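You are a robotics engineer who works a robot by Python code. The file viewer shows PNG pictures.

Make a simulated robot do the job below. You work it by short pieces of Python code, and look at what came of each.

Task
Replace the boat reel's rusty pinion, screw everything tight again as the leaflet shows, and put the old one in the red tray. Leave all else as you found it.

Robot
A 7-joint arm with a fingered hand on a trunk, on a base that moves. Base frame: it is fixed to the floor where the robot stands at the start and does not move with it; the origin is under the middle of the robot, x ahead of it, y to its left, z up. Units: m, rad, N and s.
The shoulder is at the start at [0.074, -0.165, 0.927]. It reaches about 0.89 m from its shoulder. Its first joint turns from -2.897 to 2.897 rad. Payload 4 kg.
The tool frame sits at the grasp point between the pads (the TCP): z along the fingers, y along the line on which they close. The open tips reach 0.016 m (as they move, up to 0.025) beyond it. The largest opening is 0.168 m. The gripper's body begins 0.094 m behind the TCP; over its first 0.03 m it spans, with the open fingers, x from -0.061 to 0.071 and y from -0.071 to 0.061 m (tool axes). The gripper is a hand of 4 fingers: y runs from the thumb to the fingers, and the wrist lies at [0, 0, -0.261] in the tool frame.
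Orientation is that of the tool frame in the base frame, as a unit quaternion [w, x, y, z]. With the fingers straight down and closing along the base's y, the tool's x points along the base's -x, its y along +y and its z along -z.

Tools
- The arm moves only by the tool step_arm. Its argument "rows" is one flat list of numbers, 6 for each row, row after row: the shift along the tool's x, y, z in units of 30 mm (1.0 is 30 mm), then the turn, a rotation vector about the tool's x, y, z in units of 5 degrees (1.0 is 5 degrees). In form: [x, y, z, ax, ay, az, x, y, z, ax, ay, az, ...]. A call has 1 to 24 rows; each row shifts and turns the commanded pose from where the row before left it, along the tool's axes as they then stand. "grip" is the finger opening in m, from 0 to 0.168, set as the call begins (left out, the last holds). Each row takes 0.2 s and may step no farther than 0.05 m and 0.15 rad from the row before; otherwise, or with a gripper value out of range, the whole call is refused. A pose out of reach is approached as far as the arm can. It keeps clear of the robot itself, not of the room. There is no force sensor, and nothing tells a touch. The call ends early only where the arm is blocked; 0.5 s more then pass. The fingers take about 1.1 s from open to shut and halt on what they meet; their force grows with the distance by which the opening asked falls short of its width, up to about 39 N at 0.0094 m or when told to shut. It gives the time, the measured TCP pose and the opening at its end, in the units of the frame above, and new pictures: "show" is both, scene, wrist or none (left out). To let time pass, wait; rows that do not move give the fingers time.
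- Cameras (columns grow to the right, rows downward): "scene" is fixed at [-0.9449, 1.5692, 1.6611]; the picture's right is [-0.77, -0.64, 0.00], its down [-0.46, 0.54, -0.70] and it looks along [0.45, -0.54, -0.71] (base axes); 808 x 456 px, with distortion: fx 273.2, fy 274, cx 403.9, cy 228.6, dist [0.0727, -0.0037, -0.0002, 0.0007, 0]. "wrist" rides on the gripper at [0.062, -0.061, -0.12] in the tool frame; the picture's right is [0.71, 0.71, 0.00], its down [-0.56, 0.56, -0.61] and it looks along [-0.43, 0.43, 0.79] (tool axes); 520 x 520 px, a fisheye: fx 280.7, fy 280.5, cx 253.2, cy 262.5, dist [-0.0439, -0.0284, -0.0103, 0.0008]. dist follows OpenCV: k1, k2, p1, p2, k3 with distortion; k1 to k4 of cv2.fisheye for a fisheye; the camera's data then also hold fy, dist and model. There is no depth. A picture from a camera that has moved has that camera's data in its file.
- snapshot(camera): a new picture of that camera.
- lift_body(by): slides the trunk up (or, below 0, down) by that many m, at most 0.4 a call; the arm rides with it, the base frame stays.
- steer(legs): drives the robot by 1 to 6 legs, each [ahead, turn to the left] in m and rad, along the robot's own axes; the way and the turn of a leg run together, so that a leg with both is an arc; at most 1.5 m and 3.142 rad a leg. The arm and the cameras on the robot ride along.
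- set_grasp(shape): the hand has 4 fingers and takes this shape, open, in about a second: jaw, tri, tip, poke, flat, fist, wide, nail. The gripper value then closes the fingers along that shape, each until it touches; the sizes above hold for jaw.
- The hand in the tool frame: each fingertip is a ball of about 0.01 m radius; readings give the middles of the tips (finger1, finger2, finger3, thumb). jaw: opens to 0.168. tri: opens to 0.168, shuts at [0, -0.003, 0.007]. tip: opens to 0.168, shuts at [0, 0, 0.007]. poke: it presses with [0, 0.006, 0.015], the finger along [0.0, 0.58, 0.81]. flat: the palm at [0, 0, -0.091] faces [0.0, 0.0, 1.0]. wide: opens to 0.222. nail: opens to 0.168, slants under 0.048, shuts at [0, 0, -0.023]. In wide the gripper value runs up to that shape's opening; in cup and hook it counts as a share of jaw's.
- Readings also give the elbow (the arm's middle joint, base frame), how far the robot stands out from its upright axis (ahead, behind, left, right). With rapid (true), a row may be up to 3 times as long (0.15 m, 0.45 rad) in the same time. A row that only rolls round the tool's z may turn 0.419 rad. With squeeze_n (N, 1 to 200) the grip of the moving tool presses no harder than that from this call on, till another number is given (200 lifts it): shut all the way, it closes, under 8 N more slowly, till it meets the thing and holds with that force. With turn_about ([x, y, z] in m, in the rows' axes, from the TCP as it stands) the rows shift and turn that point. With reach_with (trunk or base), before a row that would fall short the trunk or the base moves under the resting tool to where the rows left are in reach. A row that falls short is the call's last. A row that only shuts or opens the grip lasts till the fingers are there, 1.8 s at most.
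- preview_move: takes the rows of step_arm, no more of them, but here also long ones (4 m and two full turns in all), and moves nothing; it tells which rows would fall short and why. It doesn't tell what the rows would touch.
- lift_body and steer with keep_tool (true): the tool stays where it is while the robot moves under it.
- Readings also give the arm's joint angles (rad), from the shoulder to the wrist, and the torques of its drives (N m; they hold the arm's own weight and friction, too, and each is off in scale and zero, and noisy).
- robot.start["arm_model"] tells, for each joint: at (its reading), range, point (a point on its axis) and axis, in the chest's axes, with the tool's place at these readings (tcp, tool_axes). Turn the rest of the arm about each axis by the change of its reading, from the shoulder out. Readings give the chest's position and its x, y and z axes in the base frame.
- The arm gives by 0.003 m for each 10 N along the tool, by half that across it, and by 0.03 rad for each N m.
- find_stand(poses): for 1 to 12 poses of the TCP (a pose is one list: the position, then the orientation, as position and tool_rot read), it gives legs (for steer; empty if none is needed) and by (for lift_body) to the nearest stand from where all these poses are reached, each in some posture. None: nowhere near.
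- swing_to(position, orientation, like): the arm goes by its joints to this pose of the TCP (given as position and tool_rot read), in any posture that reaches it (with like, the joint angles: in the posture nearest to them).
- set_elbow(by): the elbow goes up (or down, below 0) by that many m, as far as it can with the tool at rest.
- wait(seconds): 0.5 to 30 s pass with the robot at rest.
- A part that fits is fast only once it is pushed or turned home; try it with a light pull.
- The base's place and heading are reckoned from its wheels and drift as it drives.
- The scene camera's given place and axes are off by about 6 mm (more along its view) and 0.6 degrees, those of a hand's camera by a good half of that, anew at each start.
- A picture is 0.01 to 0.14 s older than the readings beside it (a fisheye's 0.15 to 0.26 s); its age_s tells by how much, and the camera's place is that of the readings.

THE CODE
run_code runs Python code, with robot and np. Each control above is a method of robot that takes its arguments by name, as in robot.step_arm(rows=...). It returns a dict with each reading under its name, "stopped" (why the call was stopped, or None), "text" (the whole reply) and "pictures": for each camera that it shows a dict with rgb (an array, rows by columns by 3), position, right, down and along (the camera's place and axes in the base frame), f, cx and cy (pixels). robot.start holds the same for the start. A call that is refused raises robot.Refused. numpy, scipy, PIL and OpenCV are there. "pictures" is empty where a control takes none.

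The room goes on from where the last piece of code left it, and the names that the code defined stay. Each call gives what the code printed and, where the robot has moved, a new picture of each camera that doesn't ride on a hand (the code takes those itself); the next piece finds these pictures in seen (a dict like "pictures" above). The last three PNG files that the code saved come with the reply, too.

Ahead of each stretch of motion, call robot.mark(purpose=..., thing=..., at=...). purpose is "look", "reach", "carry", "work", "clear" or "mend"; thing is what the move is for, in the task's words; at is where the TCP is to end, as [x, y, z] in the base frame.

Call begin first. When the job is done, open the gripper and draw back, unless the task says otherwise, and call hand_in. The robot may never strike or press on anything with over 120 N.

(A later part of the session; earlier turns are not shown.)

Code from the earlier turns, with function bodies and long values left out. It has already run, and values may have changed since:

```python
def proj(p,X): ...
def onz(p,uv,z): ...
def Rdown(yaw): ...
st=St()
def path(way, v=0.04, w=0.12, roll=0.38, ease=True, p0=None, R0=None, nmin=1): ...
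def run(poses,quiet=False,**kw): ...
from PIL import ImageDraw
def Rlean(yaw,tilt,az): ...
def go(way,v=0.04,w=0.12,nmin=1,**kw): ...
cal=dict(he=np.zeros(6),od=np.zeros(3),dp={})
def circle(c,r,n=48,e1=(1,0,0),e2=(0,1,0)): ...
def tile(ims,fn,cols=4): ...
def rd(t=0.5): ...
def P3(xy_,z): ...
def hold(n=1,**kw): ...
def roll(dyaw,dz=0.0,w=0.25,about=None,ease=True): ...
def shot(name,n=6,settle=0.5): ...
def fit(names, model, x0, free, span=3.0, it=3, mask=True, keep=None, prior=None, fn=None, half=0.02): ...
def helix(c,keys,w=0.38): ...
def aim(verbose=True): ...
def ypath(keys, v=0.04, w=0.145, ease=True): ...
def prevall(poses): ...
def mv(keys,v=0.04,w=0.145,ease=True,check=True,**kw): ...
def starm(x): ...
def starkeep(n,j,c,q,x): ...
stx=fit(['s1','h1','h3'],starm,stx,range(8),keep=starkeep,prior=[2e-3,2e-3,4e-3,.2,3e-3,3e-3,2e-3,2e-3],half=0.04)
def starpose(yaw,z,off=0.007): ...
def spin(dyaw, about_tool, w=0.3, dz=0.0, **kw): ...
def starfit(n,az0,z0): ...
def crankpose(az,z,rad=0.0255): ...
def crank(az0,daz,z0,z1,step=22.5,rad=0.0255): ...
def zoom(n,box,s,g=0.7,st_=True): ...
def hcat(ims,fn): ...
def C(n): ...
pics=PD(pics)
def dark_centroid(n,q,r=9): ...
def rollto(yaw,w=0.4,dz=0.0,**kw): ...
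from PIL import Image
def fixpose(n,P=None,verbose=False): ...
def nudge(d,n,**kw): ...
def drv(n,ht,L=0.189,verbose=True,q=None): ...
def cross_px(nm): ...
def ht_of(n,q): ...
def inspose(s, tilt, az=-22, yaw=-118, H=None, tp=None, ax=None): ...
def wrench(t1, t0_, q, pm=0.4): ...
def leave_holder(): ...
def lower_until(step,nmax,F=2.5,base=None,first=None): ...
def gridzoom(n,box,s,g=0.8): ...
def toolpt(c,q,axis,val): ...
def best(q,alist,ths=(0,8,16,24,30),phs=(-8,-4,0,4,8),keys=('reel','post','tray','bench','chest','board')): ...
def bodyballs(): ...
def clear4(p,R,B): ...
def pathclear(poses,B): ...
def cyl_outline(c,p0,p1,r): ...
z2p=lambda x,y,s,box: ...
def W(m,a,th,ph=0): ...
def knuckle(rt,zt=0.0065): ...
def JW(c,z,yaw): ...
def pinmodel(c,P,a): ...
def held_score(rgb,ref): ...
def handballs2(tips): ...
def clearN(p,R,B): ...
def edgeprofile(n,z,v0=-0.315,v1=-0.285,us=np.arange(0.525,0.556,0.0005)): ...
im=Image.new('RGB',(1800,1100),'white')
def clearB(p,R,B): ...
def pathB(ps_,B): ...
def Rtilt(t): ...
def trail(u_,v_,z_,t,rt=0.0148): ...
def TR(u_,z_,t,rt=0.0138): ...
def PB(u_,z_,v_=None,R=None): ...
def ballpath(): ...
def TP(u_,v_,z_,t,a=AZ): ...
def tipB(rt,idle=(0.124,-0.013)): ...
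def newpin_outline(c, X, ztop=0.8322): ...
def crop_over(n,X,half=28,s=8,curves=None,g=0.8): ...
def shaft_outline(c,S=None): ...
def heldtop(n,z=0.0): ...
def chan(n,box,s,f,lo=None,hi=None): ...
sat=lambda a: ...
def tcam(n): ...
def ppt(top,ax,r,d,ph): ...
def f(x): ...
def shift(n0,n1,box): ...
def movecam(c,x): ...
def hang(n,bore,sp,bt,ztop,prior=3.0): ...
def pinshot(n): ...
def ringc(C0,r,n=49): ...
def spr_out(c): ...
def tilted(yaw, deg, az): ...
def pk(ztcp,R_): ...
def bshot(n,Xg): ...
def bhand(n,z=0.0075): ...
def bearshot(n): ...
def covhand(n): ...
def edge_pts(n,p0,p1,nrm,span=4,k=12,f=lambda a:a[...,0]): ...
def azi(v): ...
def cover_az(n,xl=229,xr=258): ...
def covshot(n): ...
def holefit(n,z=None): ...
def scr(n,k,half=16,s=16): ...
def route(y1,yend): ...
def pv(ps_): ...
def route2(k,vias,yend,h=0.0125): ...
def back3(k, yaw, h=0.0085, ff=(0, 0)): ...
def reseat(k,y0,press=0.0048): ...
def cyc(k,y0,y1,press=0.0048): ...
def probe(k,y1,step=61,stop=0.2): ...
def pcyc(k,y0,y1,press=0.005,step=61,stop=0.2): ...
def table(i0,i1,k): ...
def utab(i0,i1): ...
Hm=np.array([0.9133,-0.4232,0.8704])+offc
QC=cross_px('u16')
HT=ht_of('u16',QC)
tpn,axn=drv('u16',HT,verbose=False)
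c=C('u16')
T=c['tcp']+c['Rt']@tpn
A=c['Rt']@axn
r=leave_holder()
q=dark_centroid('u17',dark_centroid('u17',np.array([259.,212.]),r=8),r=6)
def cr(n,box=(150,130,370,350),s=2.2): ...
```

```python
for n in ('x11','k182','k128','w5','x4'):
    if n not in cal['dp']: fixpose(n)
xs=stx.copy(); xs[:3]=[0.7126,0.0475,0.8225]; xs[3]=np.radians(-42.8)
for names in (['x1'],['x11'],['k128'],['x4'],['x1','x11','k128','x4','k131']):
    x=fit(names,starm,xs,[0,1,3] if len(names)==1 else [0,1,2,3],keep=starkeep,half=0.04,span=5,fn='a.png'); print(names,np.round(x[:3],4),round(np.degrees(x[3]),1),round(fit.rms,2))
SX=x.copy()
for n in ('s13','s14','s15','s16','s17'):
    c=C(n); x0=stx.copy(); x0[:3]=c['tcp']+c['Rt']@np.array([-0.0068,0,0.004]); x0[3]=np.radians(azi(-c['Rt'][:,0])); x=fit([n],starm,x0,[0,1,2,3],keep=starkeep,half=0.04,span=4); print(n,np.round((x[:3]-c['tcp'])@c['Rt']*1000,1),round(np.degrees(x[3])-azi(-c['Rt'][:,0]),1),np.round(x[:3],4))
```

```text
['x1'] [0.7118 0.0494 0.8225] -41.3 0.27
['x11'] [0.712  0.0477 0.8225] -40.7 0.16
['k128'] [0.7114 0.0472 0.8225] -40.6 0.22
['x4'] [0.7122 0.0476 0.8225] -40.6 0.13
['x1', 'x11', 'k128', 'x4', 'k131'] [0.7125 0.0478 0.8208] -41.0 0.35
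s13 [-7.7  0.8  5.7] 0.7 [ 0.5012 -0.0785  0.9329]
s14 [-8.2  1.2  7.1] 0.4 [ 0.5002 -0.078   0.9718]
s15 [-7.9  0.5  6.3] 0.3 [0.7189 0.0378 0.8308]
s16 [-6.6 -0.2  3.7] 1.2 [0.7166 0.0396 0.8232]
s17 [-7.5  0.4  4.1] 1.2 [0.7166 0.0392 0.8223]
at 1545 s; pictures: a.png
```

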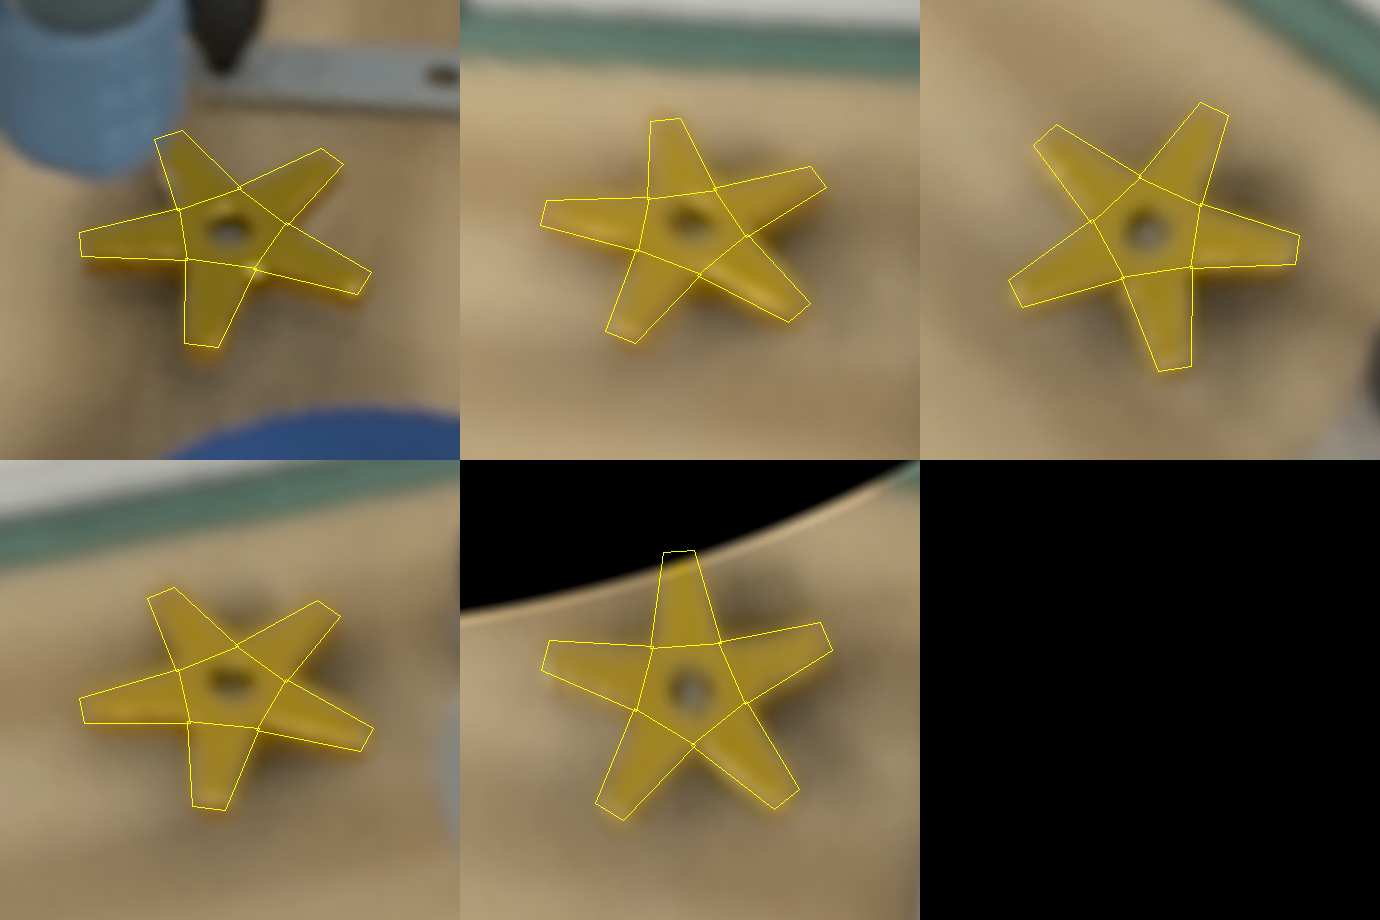

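```python
YS=-41.0; SP0=P3(SX[:2],0.826)+Rdown(YS)[:,0]*0.0068; print(SP0)
robot.mark(purpose='reach',thing='star',at=[float(v) for v in SP0])
aim(True)
p1=path([(np.array([0.87,-0.39,1.042]),Rlean(-118,8,-17)),(np.array([0.80,-0.31,1.035]),Rdown(-112))],v=0.035,w=0.1,ease=False)
sp,sR=st.p.copy(),st.R.copy(); st.p=p1[-1][0]; st.yaw=-112
p2=ypath([((0.71,-0.14,1.0),-75),((0.675,-0.01,0.95),-50)],v=0.04,ease=False); st.p,st.R=sp,sR
ps_=p1+p2; ps_=ps_[:-1]+[((ps_[-2][0]*0.25+ps_[-1][0]*0.75),ps_[-1][1]),ps_[-1]]; print(len(ps_)); prevall(ps_); r=run(ps_); st.yaw=-50
r=robot.set_grasp(shape='tip'); st.last=r
r=mv([((0.682,0.012,0.925),-46,0.018),((0.704,0.049,0.875),YS,0.025),((SP0[0]-0.0008,SP0[1]+0.001,0.85),YS,0.012)],grip=0.046)
shot('y1'); fixpose('y1',verbose=True); c=C('y1'); x=fit(['y1'],starm,np.r_[SX[:2],0.8215,SX[3:]],[0,1,3],keep=starkeep,half=0.04,span=5); print(np.round(x[:3],4),np.degrees(x[3]),c['tcp'],'in tool',(x[:3]-c['tcp'])@c['Rt']*1000,azi(-c['Rt'][:,0]))
hcat([fit.ims[0],Image.fromarray(pics['y1']['rgb']).resize((800,800))],'a.png')
```

```text
[0.7074 0.0523 0.826 ]
  aim-tracked mm [-0.4 -0.5 -0.8]
15
t 1548.8 pos [0.6748, -0.0104, 0.9476] err mm [-0.2 -0.4 -2.4] rot err deg [-0.26 -0.01  0.05] grip 0.0656 stopped None
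t 1551.8 pos [0.7072, 0.0527, 0.8506] err mm [ 0.6 -0.6  0.6] rot err deg [ 0.11 -0.04 -0.11] grip 0.0476 stopped None
y1 ['T1', 'T2', 'T3'] [ 0.   -0.13  0.35 -0.03 -0.   -0.01] cost 0.5
[0.713  0.0476 0.8215] -40.82751878756463 [0.7069 0.0528 0.851 ] in tool [-7.9595  0.0535 29.4821] -41.23565829433863
at 1552 s; pictures: scene, a.png
```

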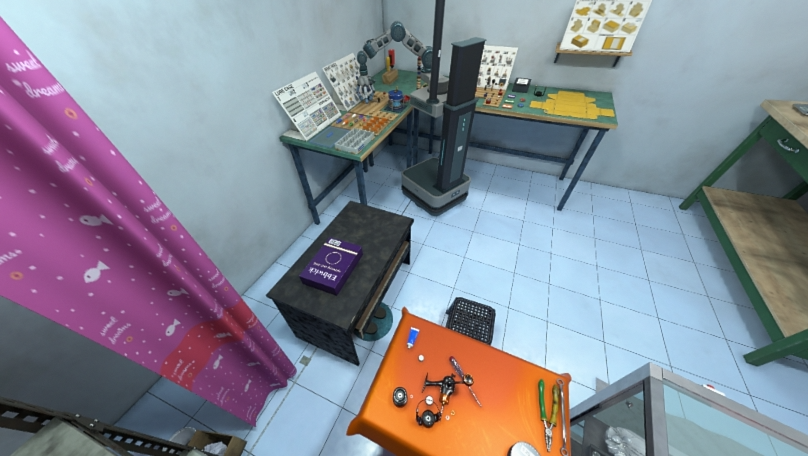

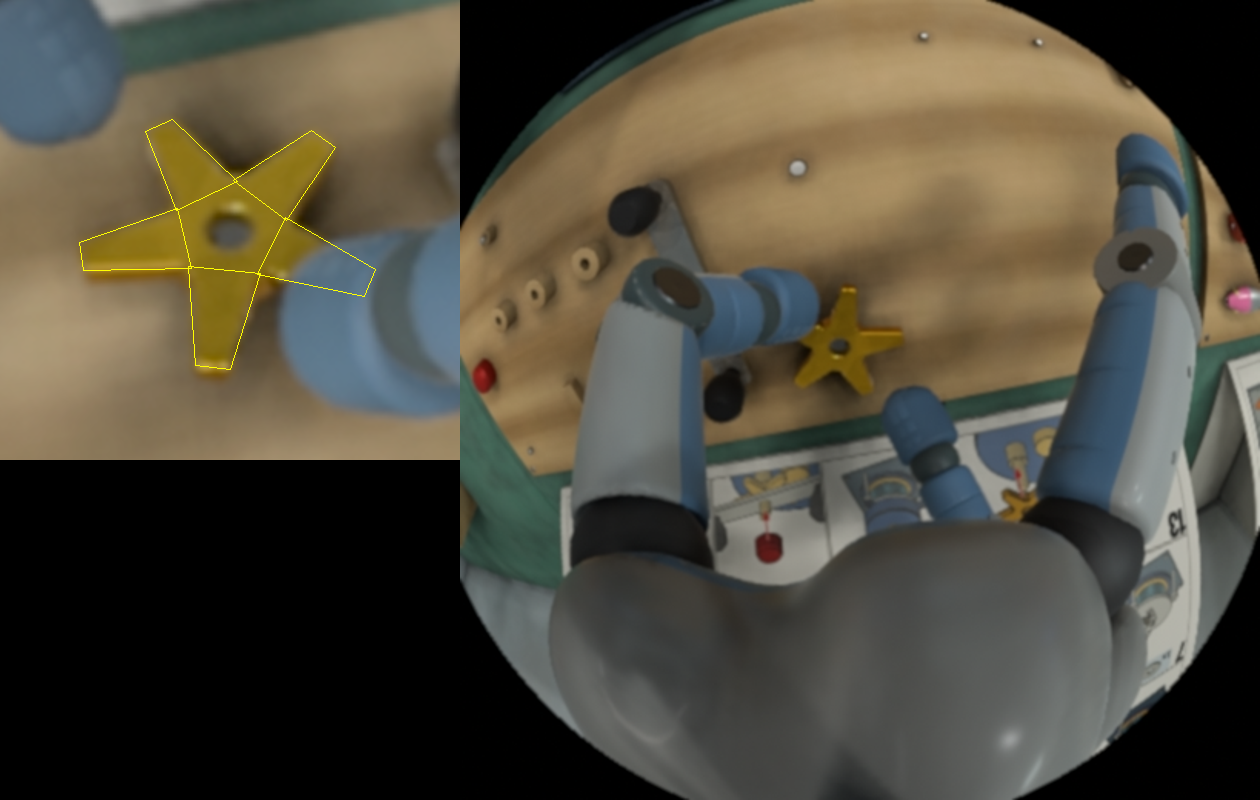

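```python
aim(True); P0_=st.p.copy(); d_=np.array([0.0006,-0.0005,0.8262-0.851]); tq0=np.array(st.last['joint torques'])
r=run([(P0_+np.array([d_[0]*a,d_[1]*a,d_[2]*b]),st.R) for a,b in((0.6,0.2),(1,0.5),(1,0.78),(1,0.94),(1,1))]); print(wrench(r['joint torques'],tq0,r['joint angles'],pm=0.15)[0])
r=hold(grip=0.0,squeeze_n=8,quiet=True); r=rd(0.5)
def starhand(n,z=0.004,az=None):
    c=C(n); x0=stx.copy(); x0[:3]=c['tcp']+c['Rt']@np.array([-0.0068,0,z]); x0[3]=np.radians(azi(-c['Rt'][:,0]) if az is None else az); x=fit([n],starm,x0,[0,1,2,3],keep=starkeep,half=0.04,span=4)
    print(n,'tcp',np.round(c['tcp'],4),'star',np.round(x[:3],4),'in tool',np.round((x[:3]-c['tcp'])@c['Rt']*1000,1),'turn',round(np.degrees(x[3])-azi(-c['Rt'][:,0]),1),'tips',pics[n]['last']['fingertips'][1],pics[n]['last']['fingertips'][3]); return x
shot('y2',settle=0); fixpose('y2'); x=starhand('y2')
hcat([gridzoom(n,[195,180,315,300],7) for n in ('y2','s16')],'a.png')
```

```text
aim-tracked mm [-0.6  0.4  0.1]
t 1553.6 pos [0.7072, 0.0516, 0.8266] err mm [ 0.  -1.2  1.4] rot err deg [ 0.11 -0.04 -0.11] grip 0.0448 stopped None
[-0.67 -0.03 -0.19  0.07 -0.2  -0.01]
y2 tcp [0.7067 0.0519 0.826 ] star [0.713  0.0476 0.822 ] in tool [-7.6  0.9  4. ] turn -0.0 tips [-0.0003, 0.02, 0.0058] [-0.0006, -0.0185, 0.0059]
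at 1556 s; pictures: scene, a.png
```

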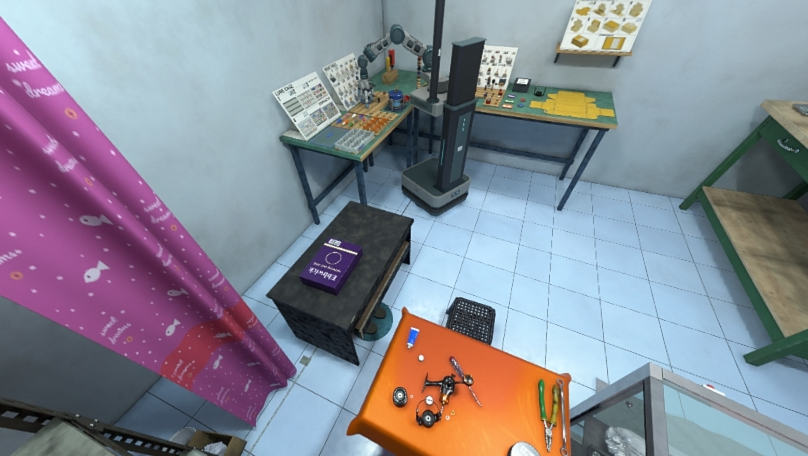

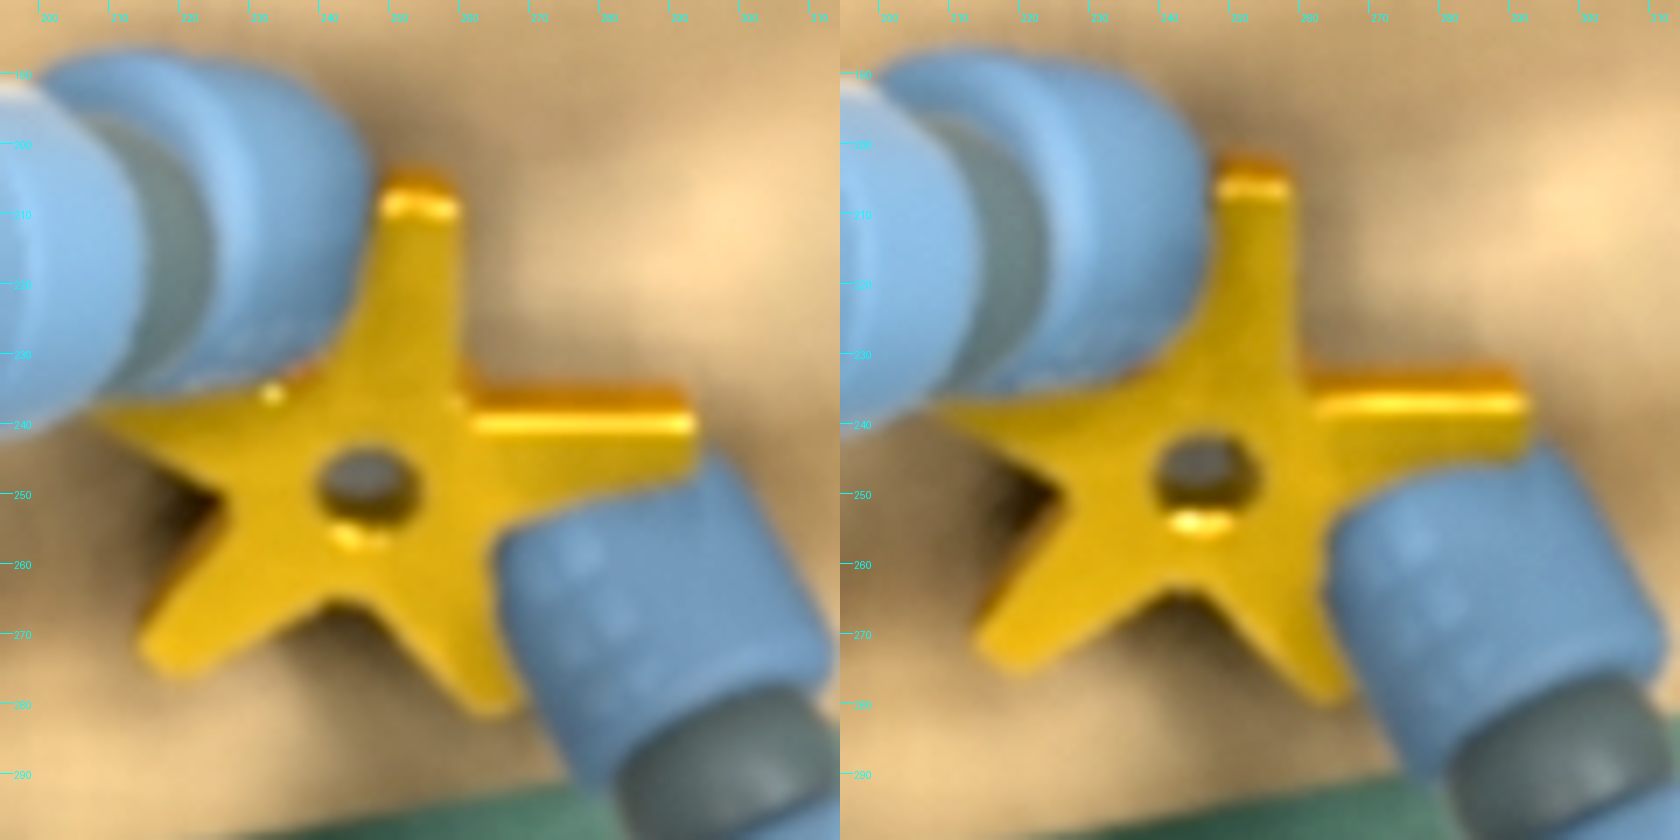

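```python
DSx=np.array([0.4996,-0.0742]); YW=126.0; sT=np.array([-0.0072,0.0005,0.004])
def starat(yaw,ztop,xy=None): R_=Rdown(yaw); return P3(DSx if xy is None else xy,ztop)-R_@sT
robot.mark(purpose='carry',thing='star',at=[float(v) for v in starat(YW,0.9346)])
aim(False); x0,y0=st.p[:2]; hv=starat(YW,0.963)+[-0.0003,0.0012,0]
keys=[((x0,y0,0.842),YS,0.007),((0.69,0.04,0.895),-35,0.025),((0.62,-0.01,0.965),30,0.03),((0.53,-0.065,0.985),110,0.03),((hv[0],hv[1],0.98),YW,0.015),(hv,YW,0.007)]
ps_=ypath(keys); print(len(ps_)); prevall(ps_)
r=mv(keys); print(r['joint angles'])
shot('y3'); fixpose('y3',verbose=True); x=starhand('y3')
sh=np.r_[DSx,0.9458]
hcat([crop_over('y3',x[:3]-[0,0,0.01],half=45,s=9,curves=lambda c:cyl_outline(c,sh,sh-[0,0,0.024],0.004)),crop_over('y3',x[:3]-[0,0,0.01],half=45,s=9)],'a.png')
```

```text
28
t 1562.2 pos [0.5041, -0.0762, 0.9662] err mm [ 0.2  2.3 -0.8] rot err deg [-0.1   0.31  0.15] grip 0.022 stopped None
[0.62, -1.808, 0.047, 2.136, 0.0, 0.96, -2.768]
y3 ['boltBL', 'boltBR', 'boltFR'] [ 0.69 -2.25  0.09 -0.01 -0.    0.07] cost 2.8
y3 tcp [ 0.5041 -0.0787  0.9665] star [ 0.4973 -0.073   0.9602] in tool [-8.6  2.1  6.3] turn 0.2 tips [-0.0003, 0.02, 0.0058] [-0.0006, -0.0185, 0.0059]
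at 1563 s; pictures: scene, a.png
```

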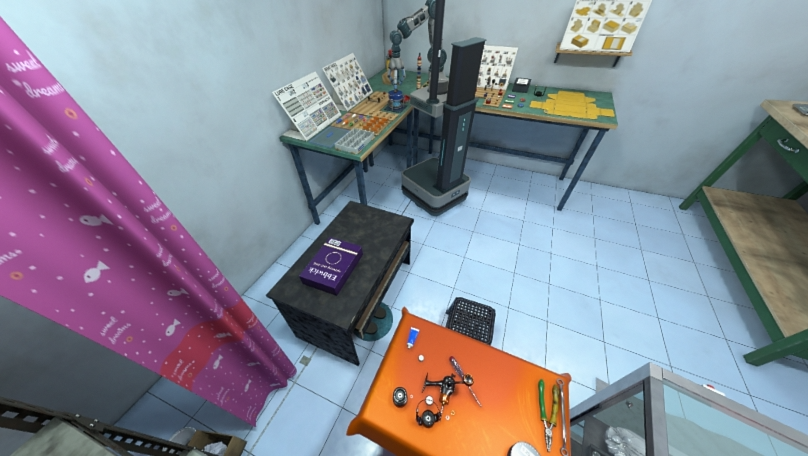

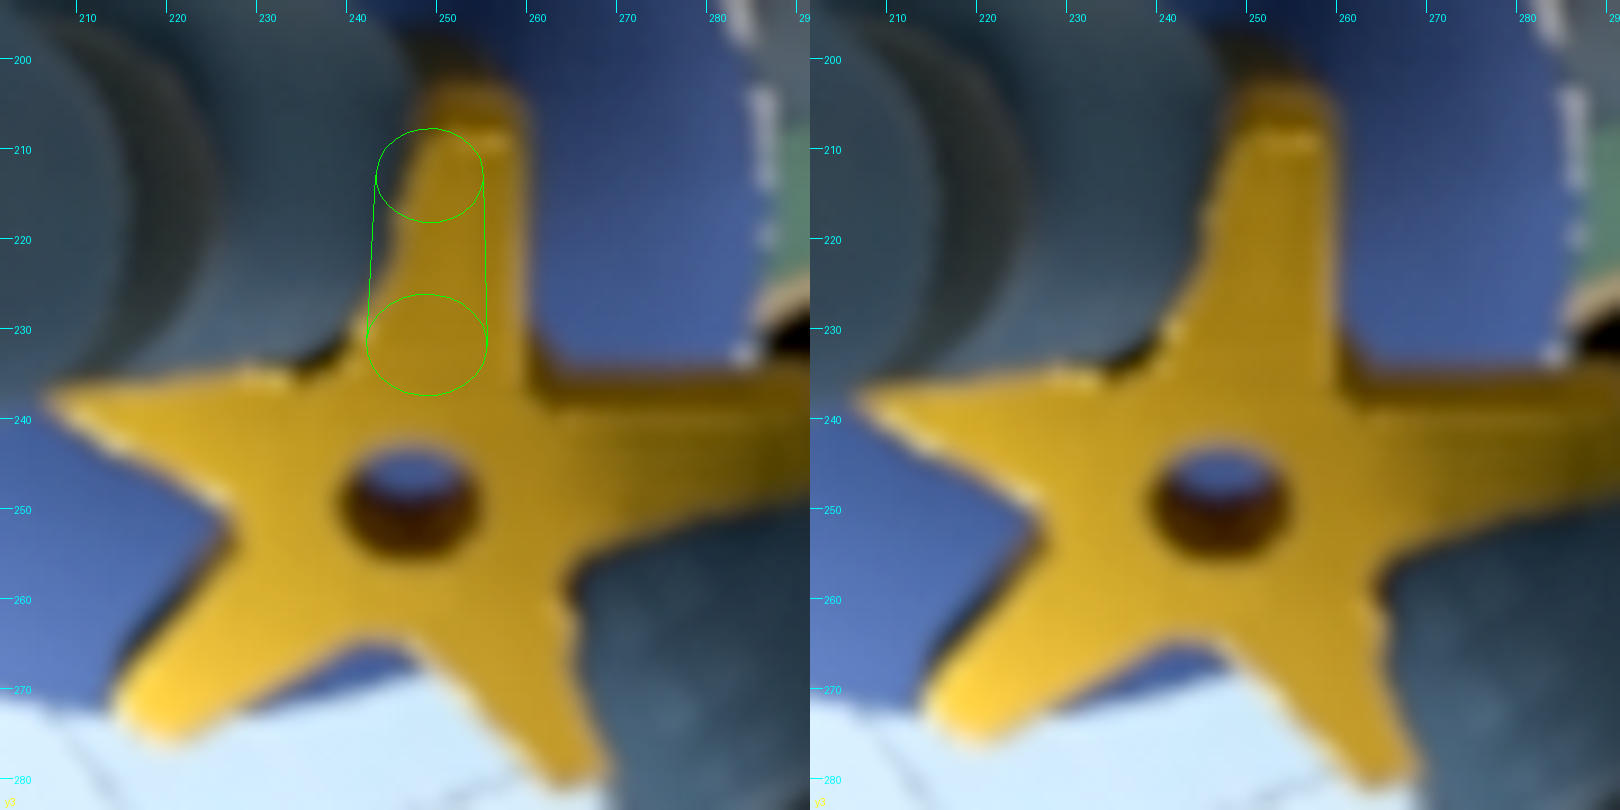

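```python
import inspect
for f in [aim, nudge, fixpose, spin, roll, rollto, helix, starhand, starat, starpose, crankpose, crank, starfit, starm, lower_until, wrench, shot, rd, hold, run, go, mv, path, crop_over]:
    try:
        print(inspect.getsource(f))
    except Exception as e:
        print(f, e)
print(vars(st) if hasattr(st,'__dict__') else st)
```

```text
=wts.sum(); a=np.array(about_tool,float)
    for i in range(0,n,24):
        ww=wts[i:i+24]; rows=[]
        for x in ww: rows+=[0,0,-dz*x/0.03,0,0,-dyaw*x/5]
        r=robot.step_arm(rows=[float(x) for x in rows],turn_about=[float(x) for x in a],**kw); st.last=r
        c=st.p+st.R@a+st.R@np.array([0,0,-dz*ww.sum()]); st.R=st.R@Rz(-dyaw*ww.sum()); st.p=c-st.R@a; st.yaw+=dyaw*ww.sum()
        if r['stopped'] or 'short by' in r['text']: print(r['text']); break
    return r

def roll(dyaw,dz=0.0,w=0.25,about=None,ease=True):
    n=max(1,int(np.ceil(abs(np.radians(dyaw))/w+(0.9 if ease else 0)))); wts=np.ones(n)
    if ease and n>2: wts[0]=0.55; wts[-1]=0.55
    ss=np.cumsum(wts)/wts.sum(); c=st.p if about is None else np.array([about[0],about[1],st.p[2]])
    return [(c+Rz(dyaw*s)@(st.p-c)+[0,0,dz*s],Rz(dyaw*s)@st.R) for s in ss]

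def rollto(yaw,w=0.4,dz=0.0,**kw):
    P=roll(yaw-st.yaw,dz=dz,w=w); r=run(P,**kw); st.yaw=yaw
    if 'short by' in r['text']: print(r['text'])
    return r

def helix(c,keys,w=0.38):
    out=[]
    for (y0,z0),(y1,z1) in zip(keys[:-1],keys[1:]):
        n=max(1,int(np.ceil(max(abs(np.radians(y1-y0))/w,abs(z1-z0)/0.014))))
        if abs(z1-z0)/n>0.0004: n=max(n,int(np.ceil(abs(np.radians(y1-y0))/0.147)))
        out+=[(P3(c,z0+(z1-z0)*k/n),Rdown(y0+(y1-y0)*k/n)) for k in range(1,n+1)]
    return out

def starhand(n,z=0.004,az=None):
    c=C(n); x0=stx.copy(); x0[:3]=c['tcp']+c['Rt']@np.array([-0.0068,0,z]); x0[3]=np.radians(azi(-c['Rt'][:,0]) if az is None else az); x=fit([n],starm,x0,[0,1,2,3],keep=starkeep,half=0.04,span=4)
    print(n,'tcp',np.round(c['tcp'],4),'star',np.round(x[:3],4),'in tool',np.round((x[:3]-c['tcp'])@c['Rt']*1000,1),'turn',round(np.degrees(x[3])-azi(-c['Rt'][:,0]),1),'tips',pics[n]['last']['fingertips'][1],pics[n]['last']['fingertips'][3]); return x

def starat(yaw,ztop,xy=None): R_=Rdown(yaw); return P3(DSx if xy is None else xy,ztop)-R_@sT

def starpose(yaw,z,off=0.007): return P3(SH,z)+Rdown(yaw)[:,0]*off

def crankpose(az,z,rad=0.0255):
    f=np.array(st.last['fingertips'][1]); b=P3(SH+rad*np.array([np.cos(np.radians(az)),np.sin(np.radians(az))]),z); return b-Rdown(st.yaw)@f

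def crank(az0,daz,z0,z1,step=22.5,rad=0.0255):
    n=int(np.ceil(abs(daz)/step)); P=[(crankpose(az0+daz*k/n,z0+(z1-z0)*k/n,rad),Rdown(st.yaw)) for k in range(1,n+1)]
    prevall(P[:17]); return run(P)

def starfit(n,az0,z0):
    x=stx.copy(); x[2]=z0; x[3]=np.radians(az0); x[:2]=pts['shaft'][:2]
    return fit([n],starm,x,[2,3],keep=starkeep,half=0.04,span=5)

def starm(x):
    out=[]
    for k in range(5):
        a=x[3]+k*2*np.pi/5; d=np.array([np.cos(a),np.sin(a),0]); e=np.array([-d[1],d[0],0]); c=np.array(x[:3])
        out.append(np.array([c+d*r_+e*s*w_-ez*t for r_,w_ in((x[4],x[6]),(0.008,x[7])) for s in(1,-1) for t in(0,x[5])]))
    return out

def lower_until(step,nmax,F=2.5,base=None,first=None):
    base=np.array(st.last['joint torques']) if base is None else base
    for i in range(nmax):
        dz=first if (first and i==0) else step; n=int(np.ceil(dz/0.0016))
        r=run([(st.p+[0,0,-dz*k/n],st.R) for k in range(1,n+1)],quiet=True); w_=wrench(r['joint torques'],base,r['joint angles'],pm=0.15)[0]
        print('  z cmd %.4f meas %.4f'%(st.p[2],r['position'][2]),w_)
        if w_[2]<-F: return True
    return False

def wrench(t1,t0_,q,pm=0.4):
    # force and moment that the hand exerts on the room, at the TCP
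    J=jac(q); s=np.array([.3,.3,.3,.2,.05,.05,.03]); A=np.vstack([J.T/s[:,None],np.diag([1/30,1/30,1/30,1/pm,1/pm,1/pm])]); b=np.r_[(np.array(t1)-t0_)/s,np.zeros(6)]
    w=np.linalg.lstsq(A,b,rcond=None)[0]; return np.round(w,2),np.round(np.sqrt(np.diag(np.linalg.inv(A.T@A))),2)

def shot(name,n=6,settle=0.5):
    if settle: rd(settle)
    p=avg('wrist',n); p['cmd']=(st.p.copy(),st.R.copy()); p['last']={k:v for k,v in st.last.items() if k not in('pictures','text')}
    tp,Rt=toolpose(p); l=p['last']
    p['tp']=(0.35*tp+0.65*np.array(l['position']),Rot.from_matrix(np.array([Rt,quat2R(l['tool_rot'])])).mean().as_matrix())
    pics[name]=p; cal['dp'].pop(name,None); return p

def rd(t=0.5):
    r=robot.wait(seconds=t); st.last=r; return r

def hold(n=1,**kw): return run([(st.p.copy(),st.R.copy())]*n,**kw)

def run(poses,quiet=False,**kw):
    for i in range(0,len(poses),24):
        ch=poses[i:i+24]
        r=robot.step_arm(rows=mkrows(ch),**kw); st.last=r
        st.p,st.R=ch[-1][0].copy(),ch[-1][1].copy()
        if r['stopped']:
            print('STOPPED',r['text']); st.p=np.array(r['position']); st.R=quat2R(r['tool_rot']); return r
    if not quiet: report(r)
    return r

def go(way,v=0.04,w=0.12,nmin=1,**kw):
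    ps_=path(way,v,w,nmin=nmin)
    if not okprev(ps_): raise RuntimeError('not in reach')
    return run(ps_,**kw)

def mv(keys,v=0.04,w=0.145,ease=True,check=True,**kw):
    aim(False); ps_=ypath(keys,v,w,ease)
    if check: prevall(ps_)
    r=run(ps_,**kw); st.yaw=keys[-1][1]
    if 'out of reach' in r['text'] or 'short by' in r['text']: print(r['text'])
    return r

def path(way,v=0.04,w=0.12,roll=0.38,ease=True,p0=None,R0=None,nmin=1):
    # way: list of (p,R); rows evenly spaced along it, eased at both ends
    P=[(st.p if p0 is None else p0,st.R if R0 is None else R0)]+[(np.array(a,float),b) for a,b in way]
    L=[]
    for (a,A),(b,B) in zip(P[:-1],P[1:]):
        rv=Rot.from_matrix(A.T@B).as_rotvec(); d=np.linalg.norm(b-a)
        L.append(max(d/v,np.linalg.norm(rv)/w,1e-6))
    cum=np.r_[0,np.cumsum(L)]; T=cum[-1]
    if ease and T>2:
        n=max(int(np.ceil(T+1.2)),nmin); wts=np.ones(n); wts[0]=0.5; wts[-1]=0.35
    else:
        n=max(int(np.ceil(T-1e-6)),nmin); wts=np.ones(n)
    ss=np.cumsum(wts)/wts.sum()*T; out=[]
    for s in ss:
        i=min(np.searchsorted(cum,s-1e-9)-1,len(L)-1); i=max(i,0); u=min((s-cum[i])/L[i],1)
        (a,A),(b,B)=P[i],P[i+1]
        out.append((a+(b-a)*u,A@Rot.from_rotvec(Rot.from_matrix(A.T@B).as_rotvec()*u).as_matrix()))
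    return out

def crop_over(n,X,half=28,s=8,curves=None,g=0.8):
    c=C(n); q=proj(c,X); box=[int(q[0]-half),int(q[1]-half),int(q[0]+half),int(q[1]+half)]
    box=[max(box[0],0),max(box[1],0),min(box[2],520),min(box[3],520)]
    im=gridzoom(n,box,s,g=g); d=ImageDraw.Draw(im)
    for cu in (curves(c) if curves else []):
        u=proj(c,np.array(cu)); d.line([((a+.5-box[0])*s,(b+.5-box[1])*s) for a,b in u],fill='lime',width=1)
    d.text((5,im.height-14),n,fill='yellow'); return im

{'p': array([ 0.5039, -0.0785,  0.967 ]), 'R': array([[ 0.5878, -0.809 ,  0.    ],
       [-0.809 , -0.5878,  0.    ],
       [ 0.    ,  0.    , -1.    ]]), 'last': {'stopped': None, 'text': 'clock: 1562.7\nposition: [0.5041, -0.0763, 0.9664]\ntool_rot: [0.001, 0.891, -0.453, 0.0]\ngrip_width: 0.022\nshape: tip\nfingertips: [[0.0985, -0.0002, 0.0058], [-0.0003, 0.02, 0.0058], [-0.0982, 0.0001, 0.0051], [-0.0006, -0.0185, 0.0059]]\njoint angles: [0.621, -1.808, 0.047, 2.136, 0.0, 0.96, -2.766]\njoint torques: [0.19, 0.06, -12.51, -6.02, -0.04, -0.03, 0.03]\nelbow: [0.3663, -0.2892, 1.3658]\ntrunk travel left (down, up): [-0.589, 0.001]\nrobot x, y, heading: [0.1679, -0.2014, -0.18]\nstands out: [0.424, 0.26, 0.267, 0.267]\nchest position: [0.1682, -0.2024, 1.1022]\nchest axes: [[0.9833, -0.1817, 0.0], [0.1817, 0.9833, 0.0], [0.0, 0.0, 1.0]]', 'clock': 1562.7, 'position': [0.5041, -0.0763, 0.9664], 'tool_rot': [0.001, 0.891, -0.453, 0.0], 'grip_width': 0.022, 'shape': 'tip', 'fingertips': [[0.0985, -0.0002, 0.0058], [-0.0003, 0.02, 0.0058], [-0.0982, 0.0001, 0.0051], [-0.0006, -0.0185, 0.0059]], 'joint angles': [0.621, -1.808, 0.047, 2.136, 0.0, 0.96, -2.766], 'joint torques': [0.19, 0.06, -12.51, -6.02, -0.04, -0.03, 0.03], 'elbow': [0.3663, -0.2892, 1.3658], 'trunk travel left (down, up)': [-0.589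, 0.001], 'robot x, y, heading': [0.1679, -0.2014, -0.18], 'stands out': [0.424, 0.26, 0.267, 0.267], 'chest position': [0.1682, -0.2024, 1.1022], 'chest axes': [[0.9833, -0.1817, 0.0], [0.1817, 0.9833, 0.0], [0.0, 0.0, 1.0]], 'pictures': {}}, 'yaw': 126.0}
at 1563 s; pictures: none, as the robot has not moved
```

```python
print([k for k in pics.keys()][-14:])
im=hcat([crop_over(n,P3(DSx,0.9458),half=60,s=5,curves=lambda c:[ringc(P3(DSx,0.9458),0.004)] ) for n in ['y1','y2','y3']]); im.save('a.png')
Image.fromarray(np.clip(pics['y3']['rgb'],0,255).astype(np.uint8)).resize((1040,1040)).save('b.png')
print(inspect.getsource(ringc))
```

```text
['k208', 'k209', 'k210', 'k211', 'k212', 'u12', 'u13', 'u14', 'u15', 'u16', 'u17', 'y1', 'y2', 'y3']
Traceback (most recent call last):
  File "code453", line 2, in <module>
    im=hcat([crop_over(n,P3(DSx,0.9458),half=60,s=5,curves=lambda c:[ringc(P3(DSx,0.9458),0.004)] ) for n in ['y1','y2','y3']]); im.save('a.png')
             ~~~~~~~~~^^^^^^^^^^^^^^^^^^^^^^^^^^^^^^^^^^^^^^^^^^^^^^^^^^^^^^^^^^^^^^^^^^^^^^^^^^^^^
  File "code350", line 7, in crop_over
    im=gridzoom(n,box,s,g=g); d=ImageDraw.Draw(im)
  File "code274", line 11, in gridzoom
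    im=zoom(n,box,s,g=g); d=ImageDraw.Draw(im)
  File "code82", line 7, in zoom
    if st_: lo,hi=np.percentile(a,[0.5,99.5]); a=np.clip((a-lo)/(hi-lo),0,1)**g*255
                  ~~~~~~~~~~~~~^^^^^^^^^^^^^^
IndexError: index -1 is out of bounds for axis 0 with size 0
at 1563 s; pictures: none, as the robot has not moved
```

```python
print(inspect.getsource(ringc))
im=hcat([crop_over(n,P3(DSx,0.9458),half=70,s=6,curves=lambda c:[circle((DSx[0],DSx[1],0.9458),0.004)] ) for n in ['y2','y3']]); im.save('a.png')
Image.fromarray(np.clip(pics['y3']['rgb'],0,255).astype(np.uint8)).resize((1040,1040)).save('b.png')
```

```text
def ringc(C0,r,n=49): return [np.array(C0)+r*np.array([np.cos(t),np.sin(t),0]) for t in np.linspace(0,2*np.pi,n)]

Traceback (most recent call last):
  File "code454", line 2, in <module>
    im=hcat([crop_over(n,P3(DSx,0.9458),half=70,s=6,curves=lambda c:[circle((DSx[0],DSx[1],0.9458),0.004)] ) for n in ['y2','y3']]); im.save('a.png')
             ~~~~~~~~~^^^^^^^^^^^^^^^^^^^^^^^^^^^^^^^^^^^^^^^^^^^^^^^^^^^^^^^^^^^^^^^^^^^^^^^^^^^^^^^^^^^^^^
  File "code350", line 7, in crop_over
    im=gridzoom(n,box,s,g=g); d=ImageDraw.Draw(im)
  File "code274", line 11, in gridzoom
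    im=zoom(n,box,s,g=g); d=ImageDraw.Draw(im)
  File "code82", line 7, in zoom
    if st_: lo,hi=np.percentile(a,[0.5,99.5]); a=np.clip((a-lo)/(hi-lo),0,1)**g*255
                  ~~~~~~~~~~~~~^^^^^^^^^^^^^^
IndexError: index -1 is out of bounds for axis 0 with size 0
at 1563 s; pictures: none, as the robot has not moved
```

```python
for n in ['y1','y2','y3']:
    c=C(n); print(n,c['tcp'],proj(c,P3(DSx,0.9458)), cal['dp'].get(n))
im=crop_over('y3',P3(DSx,0.9458),half=70,s=7,curves=lambda c:[ringc(P3(DSx,0.9458),0.004)] ); im.save('a.png')
Image.fromarray(np.clip(pics['y3']['rgb'],0,255).astype(np.uint8)).resize((1040,1040)).save('b.png')
```

```text
y1 [0.7069 0.0528 0.851 ] [-1664.5906 -1785.7537] [ 0.0024 -0.1305  0.3537 -0.0303 -0.0021 -0.0066]
y2 [0.7067 0.0519 0.826 ] [-1792.6422 -1658.0512] [-0.4402 -1.3872  0.647  -0.0523 -0.0034  0.0006]
y3 [ 0.5041 -0.0787  0.9665] [248.9182 231.915 ] [ 0.6942 -2.245   0.09   -0.0086 -0.0038  0.0737]
at 1563 s; pictures: a.png, b.png
```

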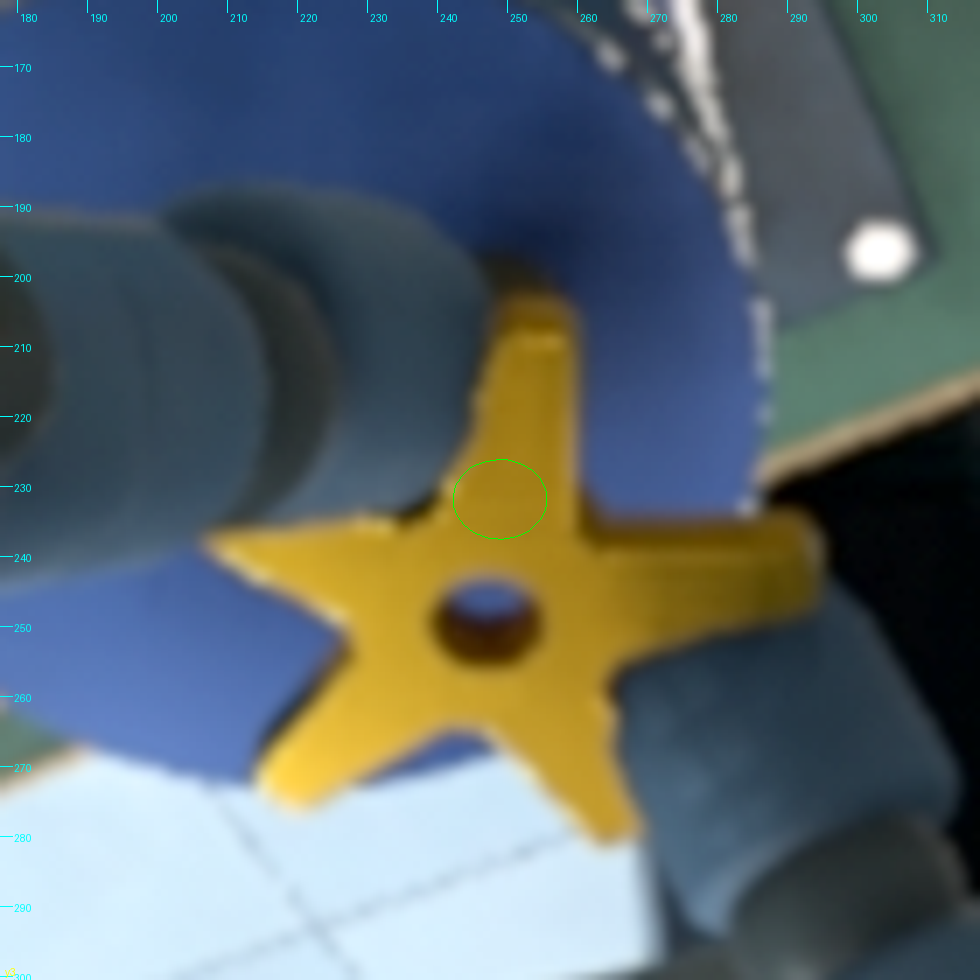

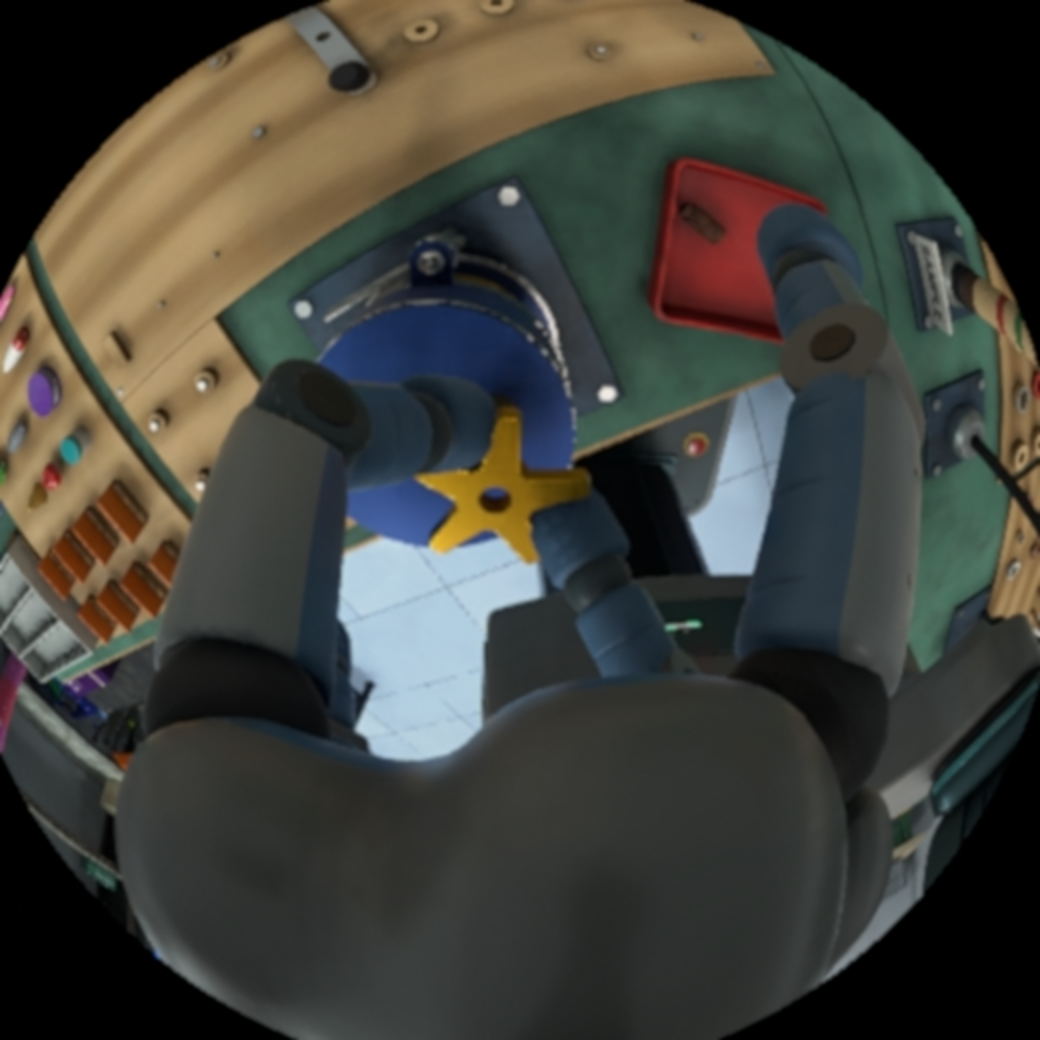

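```python
ims=[]
for n in ['y1','y2','y3']:
    c=C(n); X=c['tcp']+c['Rt']@np.array([-0.0076,0.0009,0.004]) if n!='y1' else C('y2')['tcp']+C('y2')['Rt']@np.array([-0.0076,0.0009,0.004])
    ims.append(crop_over(n,X,half=55,s=6,curves=lambda c:[ringc(X,0.00425)])); print(n,X,pics[n]['last']['fingertips'])
hcat(ims).save('a.png')
c=C('y3')
for z in (0.003,0.004,0.005):
    t=toolpt(c,np.array([247,249.5]),2,z); print(z,t,c['tcp']+c['Rt']@t)
```

```text
y1 [0.713  0.0475 0.822 ] [[0.1238, -0.0001, -0.0134], [0.0004, 0.0322, 0.0074], [-0.1248, -0.0007, -0.0122], [0.0001, -0.0319, 0.0066]]
y2 [0.713  0.0475 0.822 ] [[0.1036, 0.0, 0.0024], [-0.0003, 0.02, 0.0058], [-0.1036, 0.0005, 0.0006], [-0.0006, -0.0185, 0.0059]]
y3 [ 0.4989 -0.0731  0.9625] [[0.0985, -0.0002, 0.0058], [-0.0003, 0.02, 0.0058], [-0.0982, 0.0001, 0.0051], [-0.0006, -0.0185, 0.0059]]
Traceback (most recent call last):
  File "code456", line 5, in <module>
    hcat(ims).save('a.png')
    ~~~~^^^^^
TypeError: hcat() missing 1 required positional argument: 'fn'
at 1563 s; pictures: none, as the robot has not moved
```

```python
hcat(ims,'a.png')
c=C('y3')
for z in (0.003,0.004,0.005):
    t=toolpt(c,np.array([247,249.5]),2,z); print(z,t,c['tcp']+c['Rt']@t)
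```

```text
0.003 [-0.0071  0.0005  0.003 ] [ 0.4994 -0.0733  0.9635]
0.004 [-0.0076  0.001   0.004 ] [ 0.4987 -0.0731  0.9625]
0.005 [-0.0082  0.0015  0.005 ] [ 0.498  -0.073   0.9615]
at 1563 s; pictures: a.png
```

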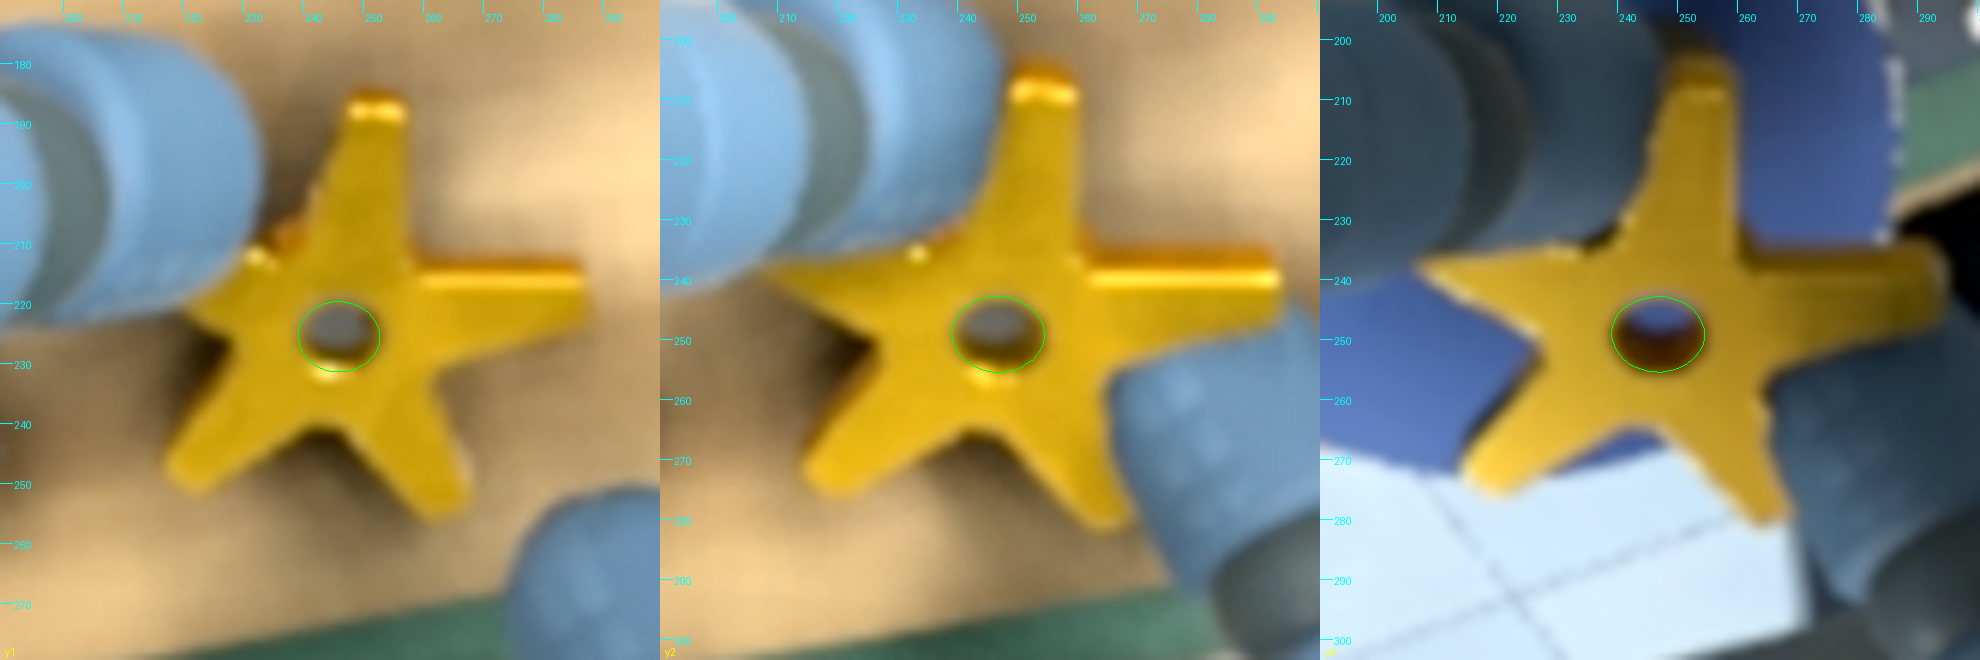

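```python
robot.mark(purpose='carry',thing='star',at=[0.505,-0.0797,0.9385])
aim(True)
nudge([0.0008,-0.0011,-0.006],4)
shot('y4'); fixpose('y4',verbose=True)
c=C('y4'); print(c['tcp'],st.p)
for z in (0.0035,0.004):
    t=toolpt(c,np.array([247,249.5]),2,z); print(z,t,c['tcp']+c['Rt']@t)
tq0=np.array(st.last['joint torques']); print(tq0)
im=crop_over('y4',P3(DSx,0.9458),half=70,s=7,curves=lambda c:[ringc(P3(DSx,0.9458),0.004),ringc(c['tcp']+c['Rt']@np.array([-0.0076,0.0009,0.004]),0.00425)] ); im.save('a.png')
```

```text
aim-tracked mm [0.7 0.4 0.1]
y4 ['boltBL', 'boltBR', 'boltFL', 'boltFR'] [ 1.45 -1.49 -0.44 -0.   -0.01 -0.02] cost 18.2
[ 0.5054 -0.0791  0.9608] [ 0.5047 -0.0796  0.961 ]
0.0035 [-0.0074  0.0008  0.0035] [ 0.5004 -0.0736  0.9573]
0.004 [-0.0076  0.001   0.004 ] [ 0.5    -0.0735  0.9568]
[  0.13   0.07 -12.89  -5.84  -0.05  -0.03   0.02]
at 1564 s; pictures: scene, a.png
```

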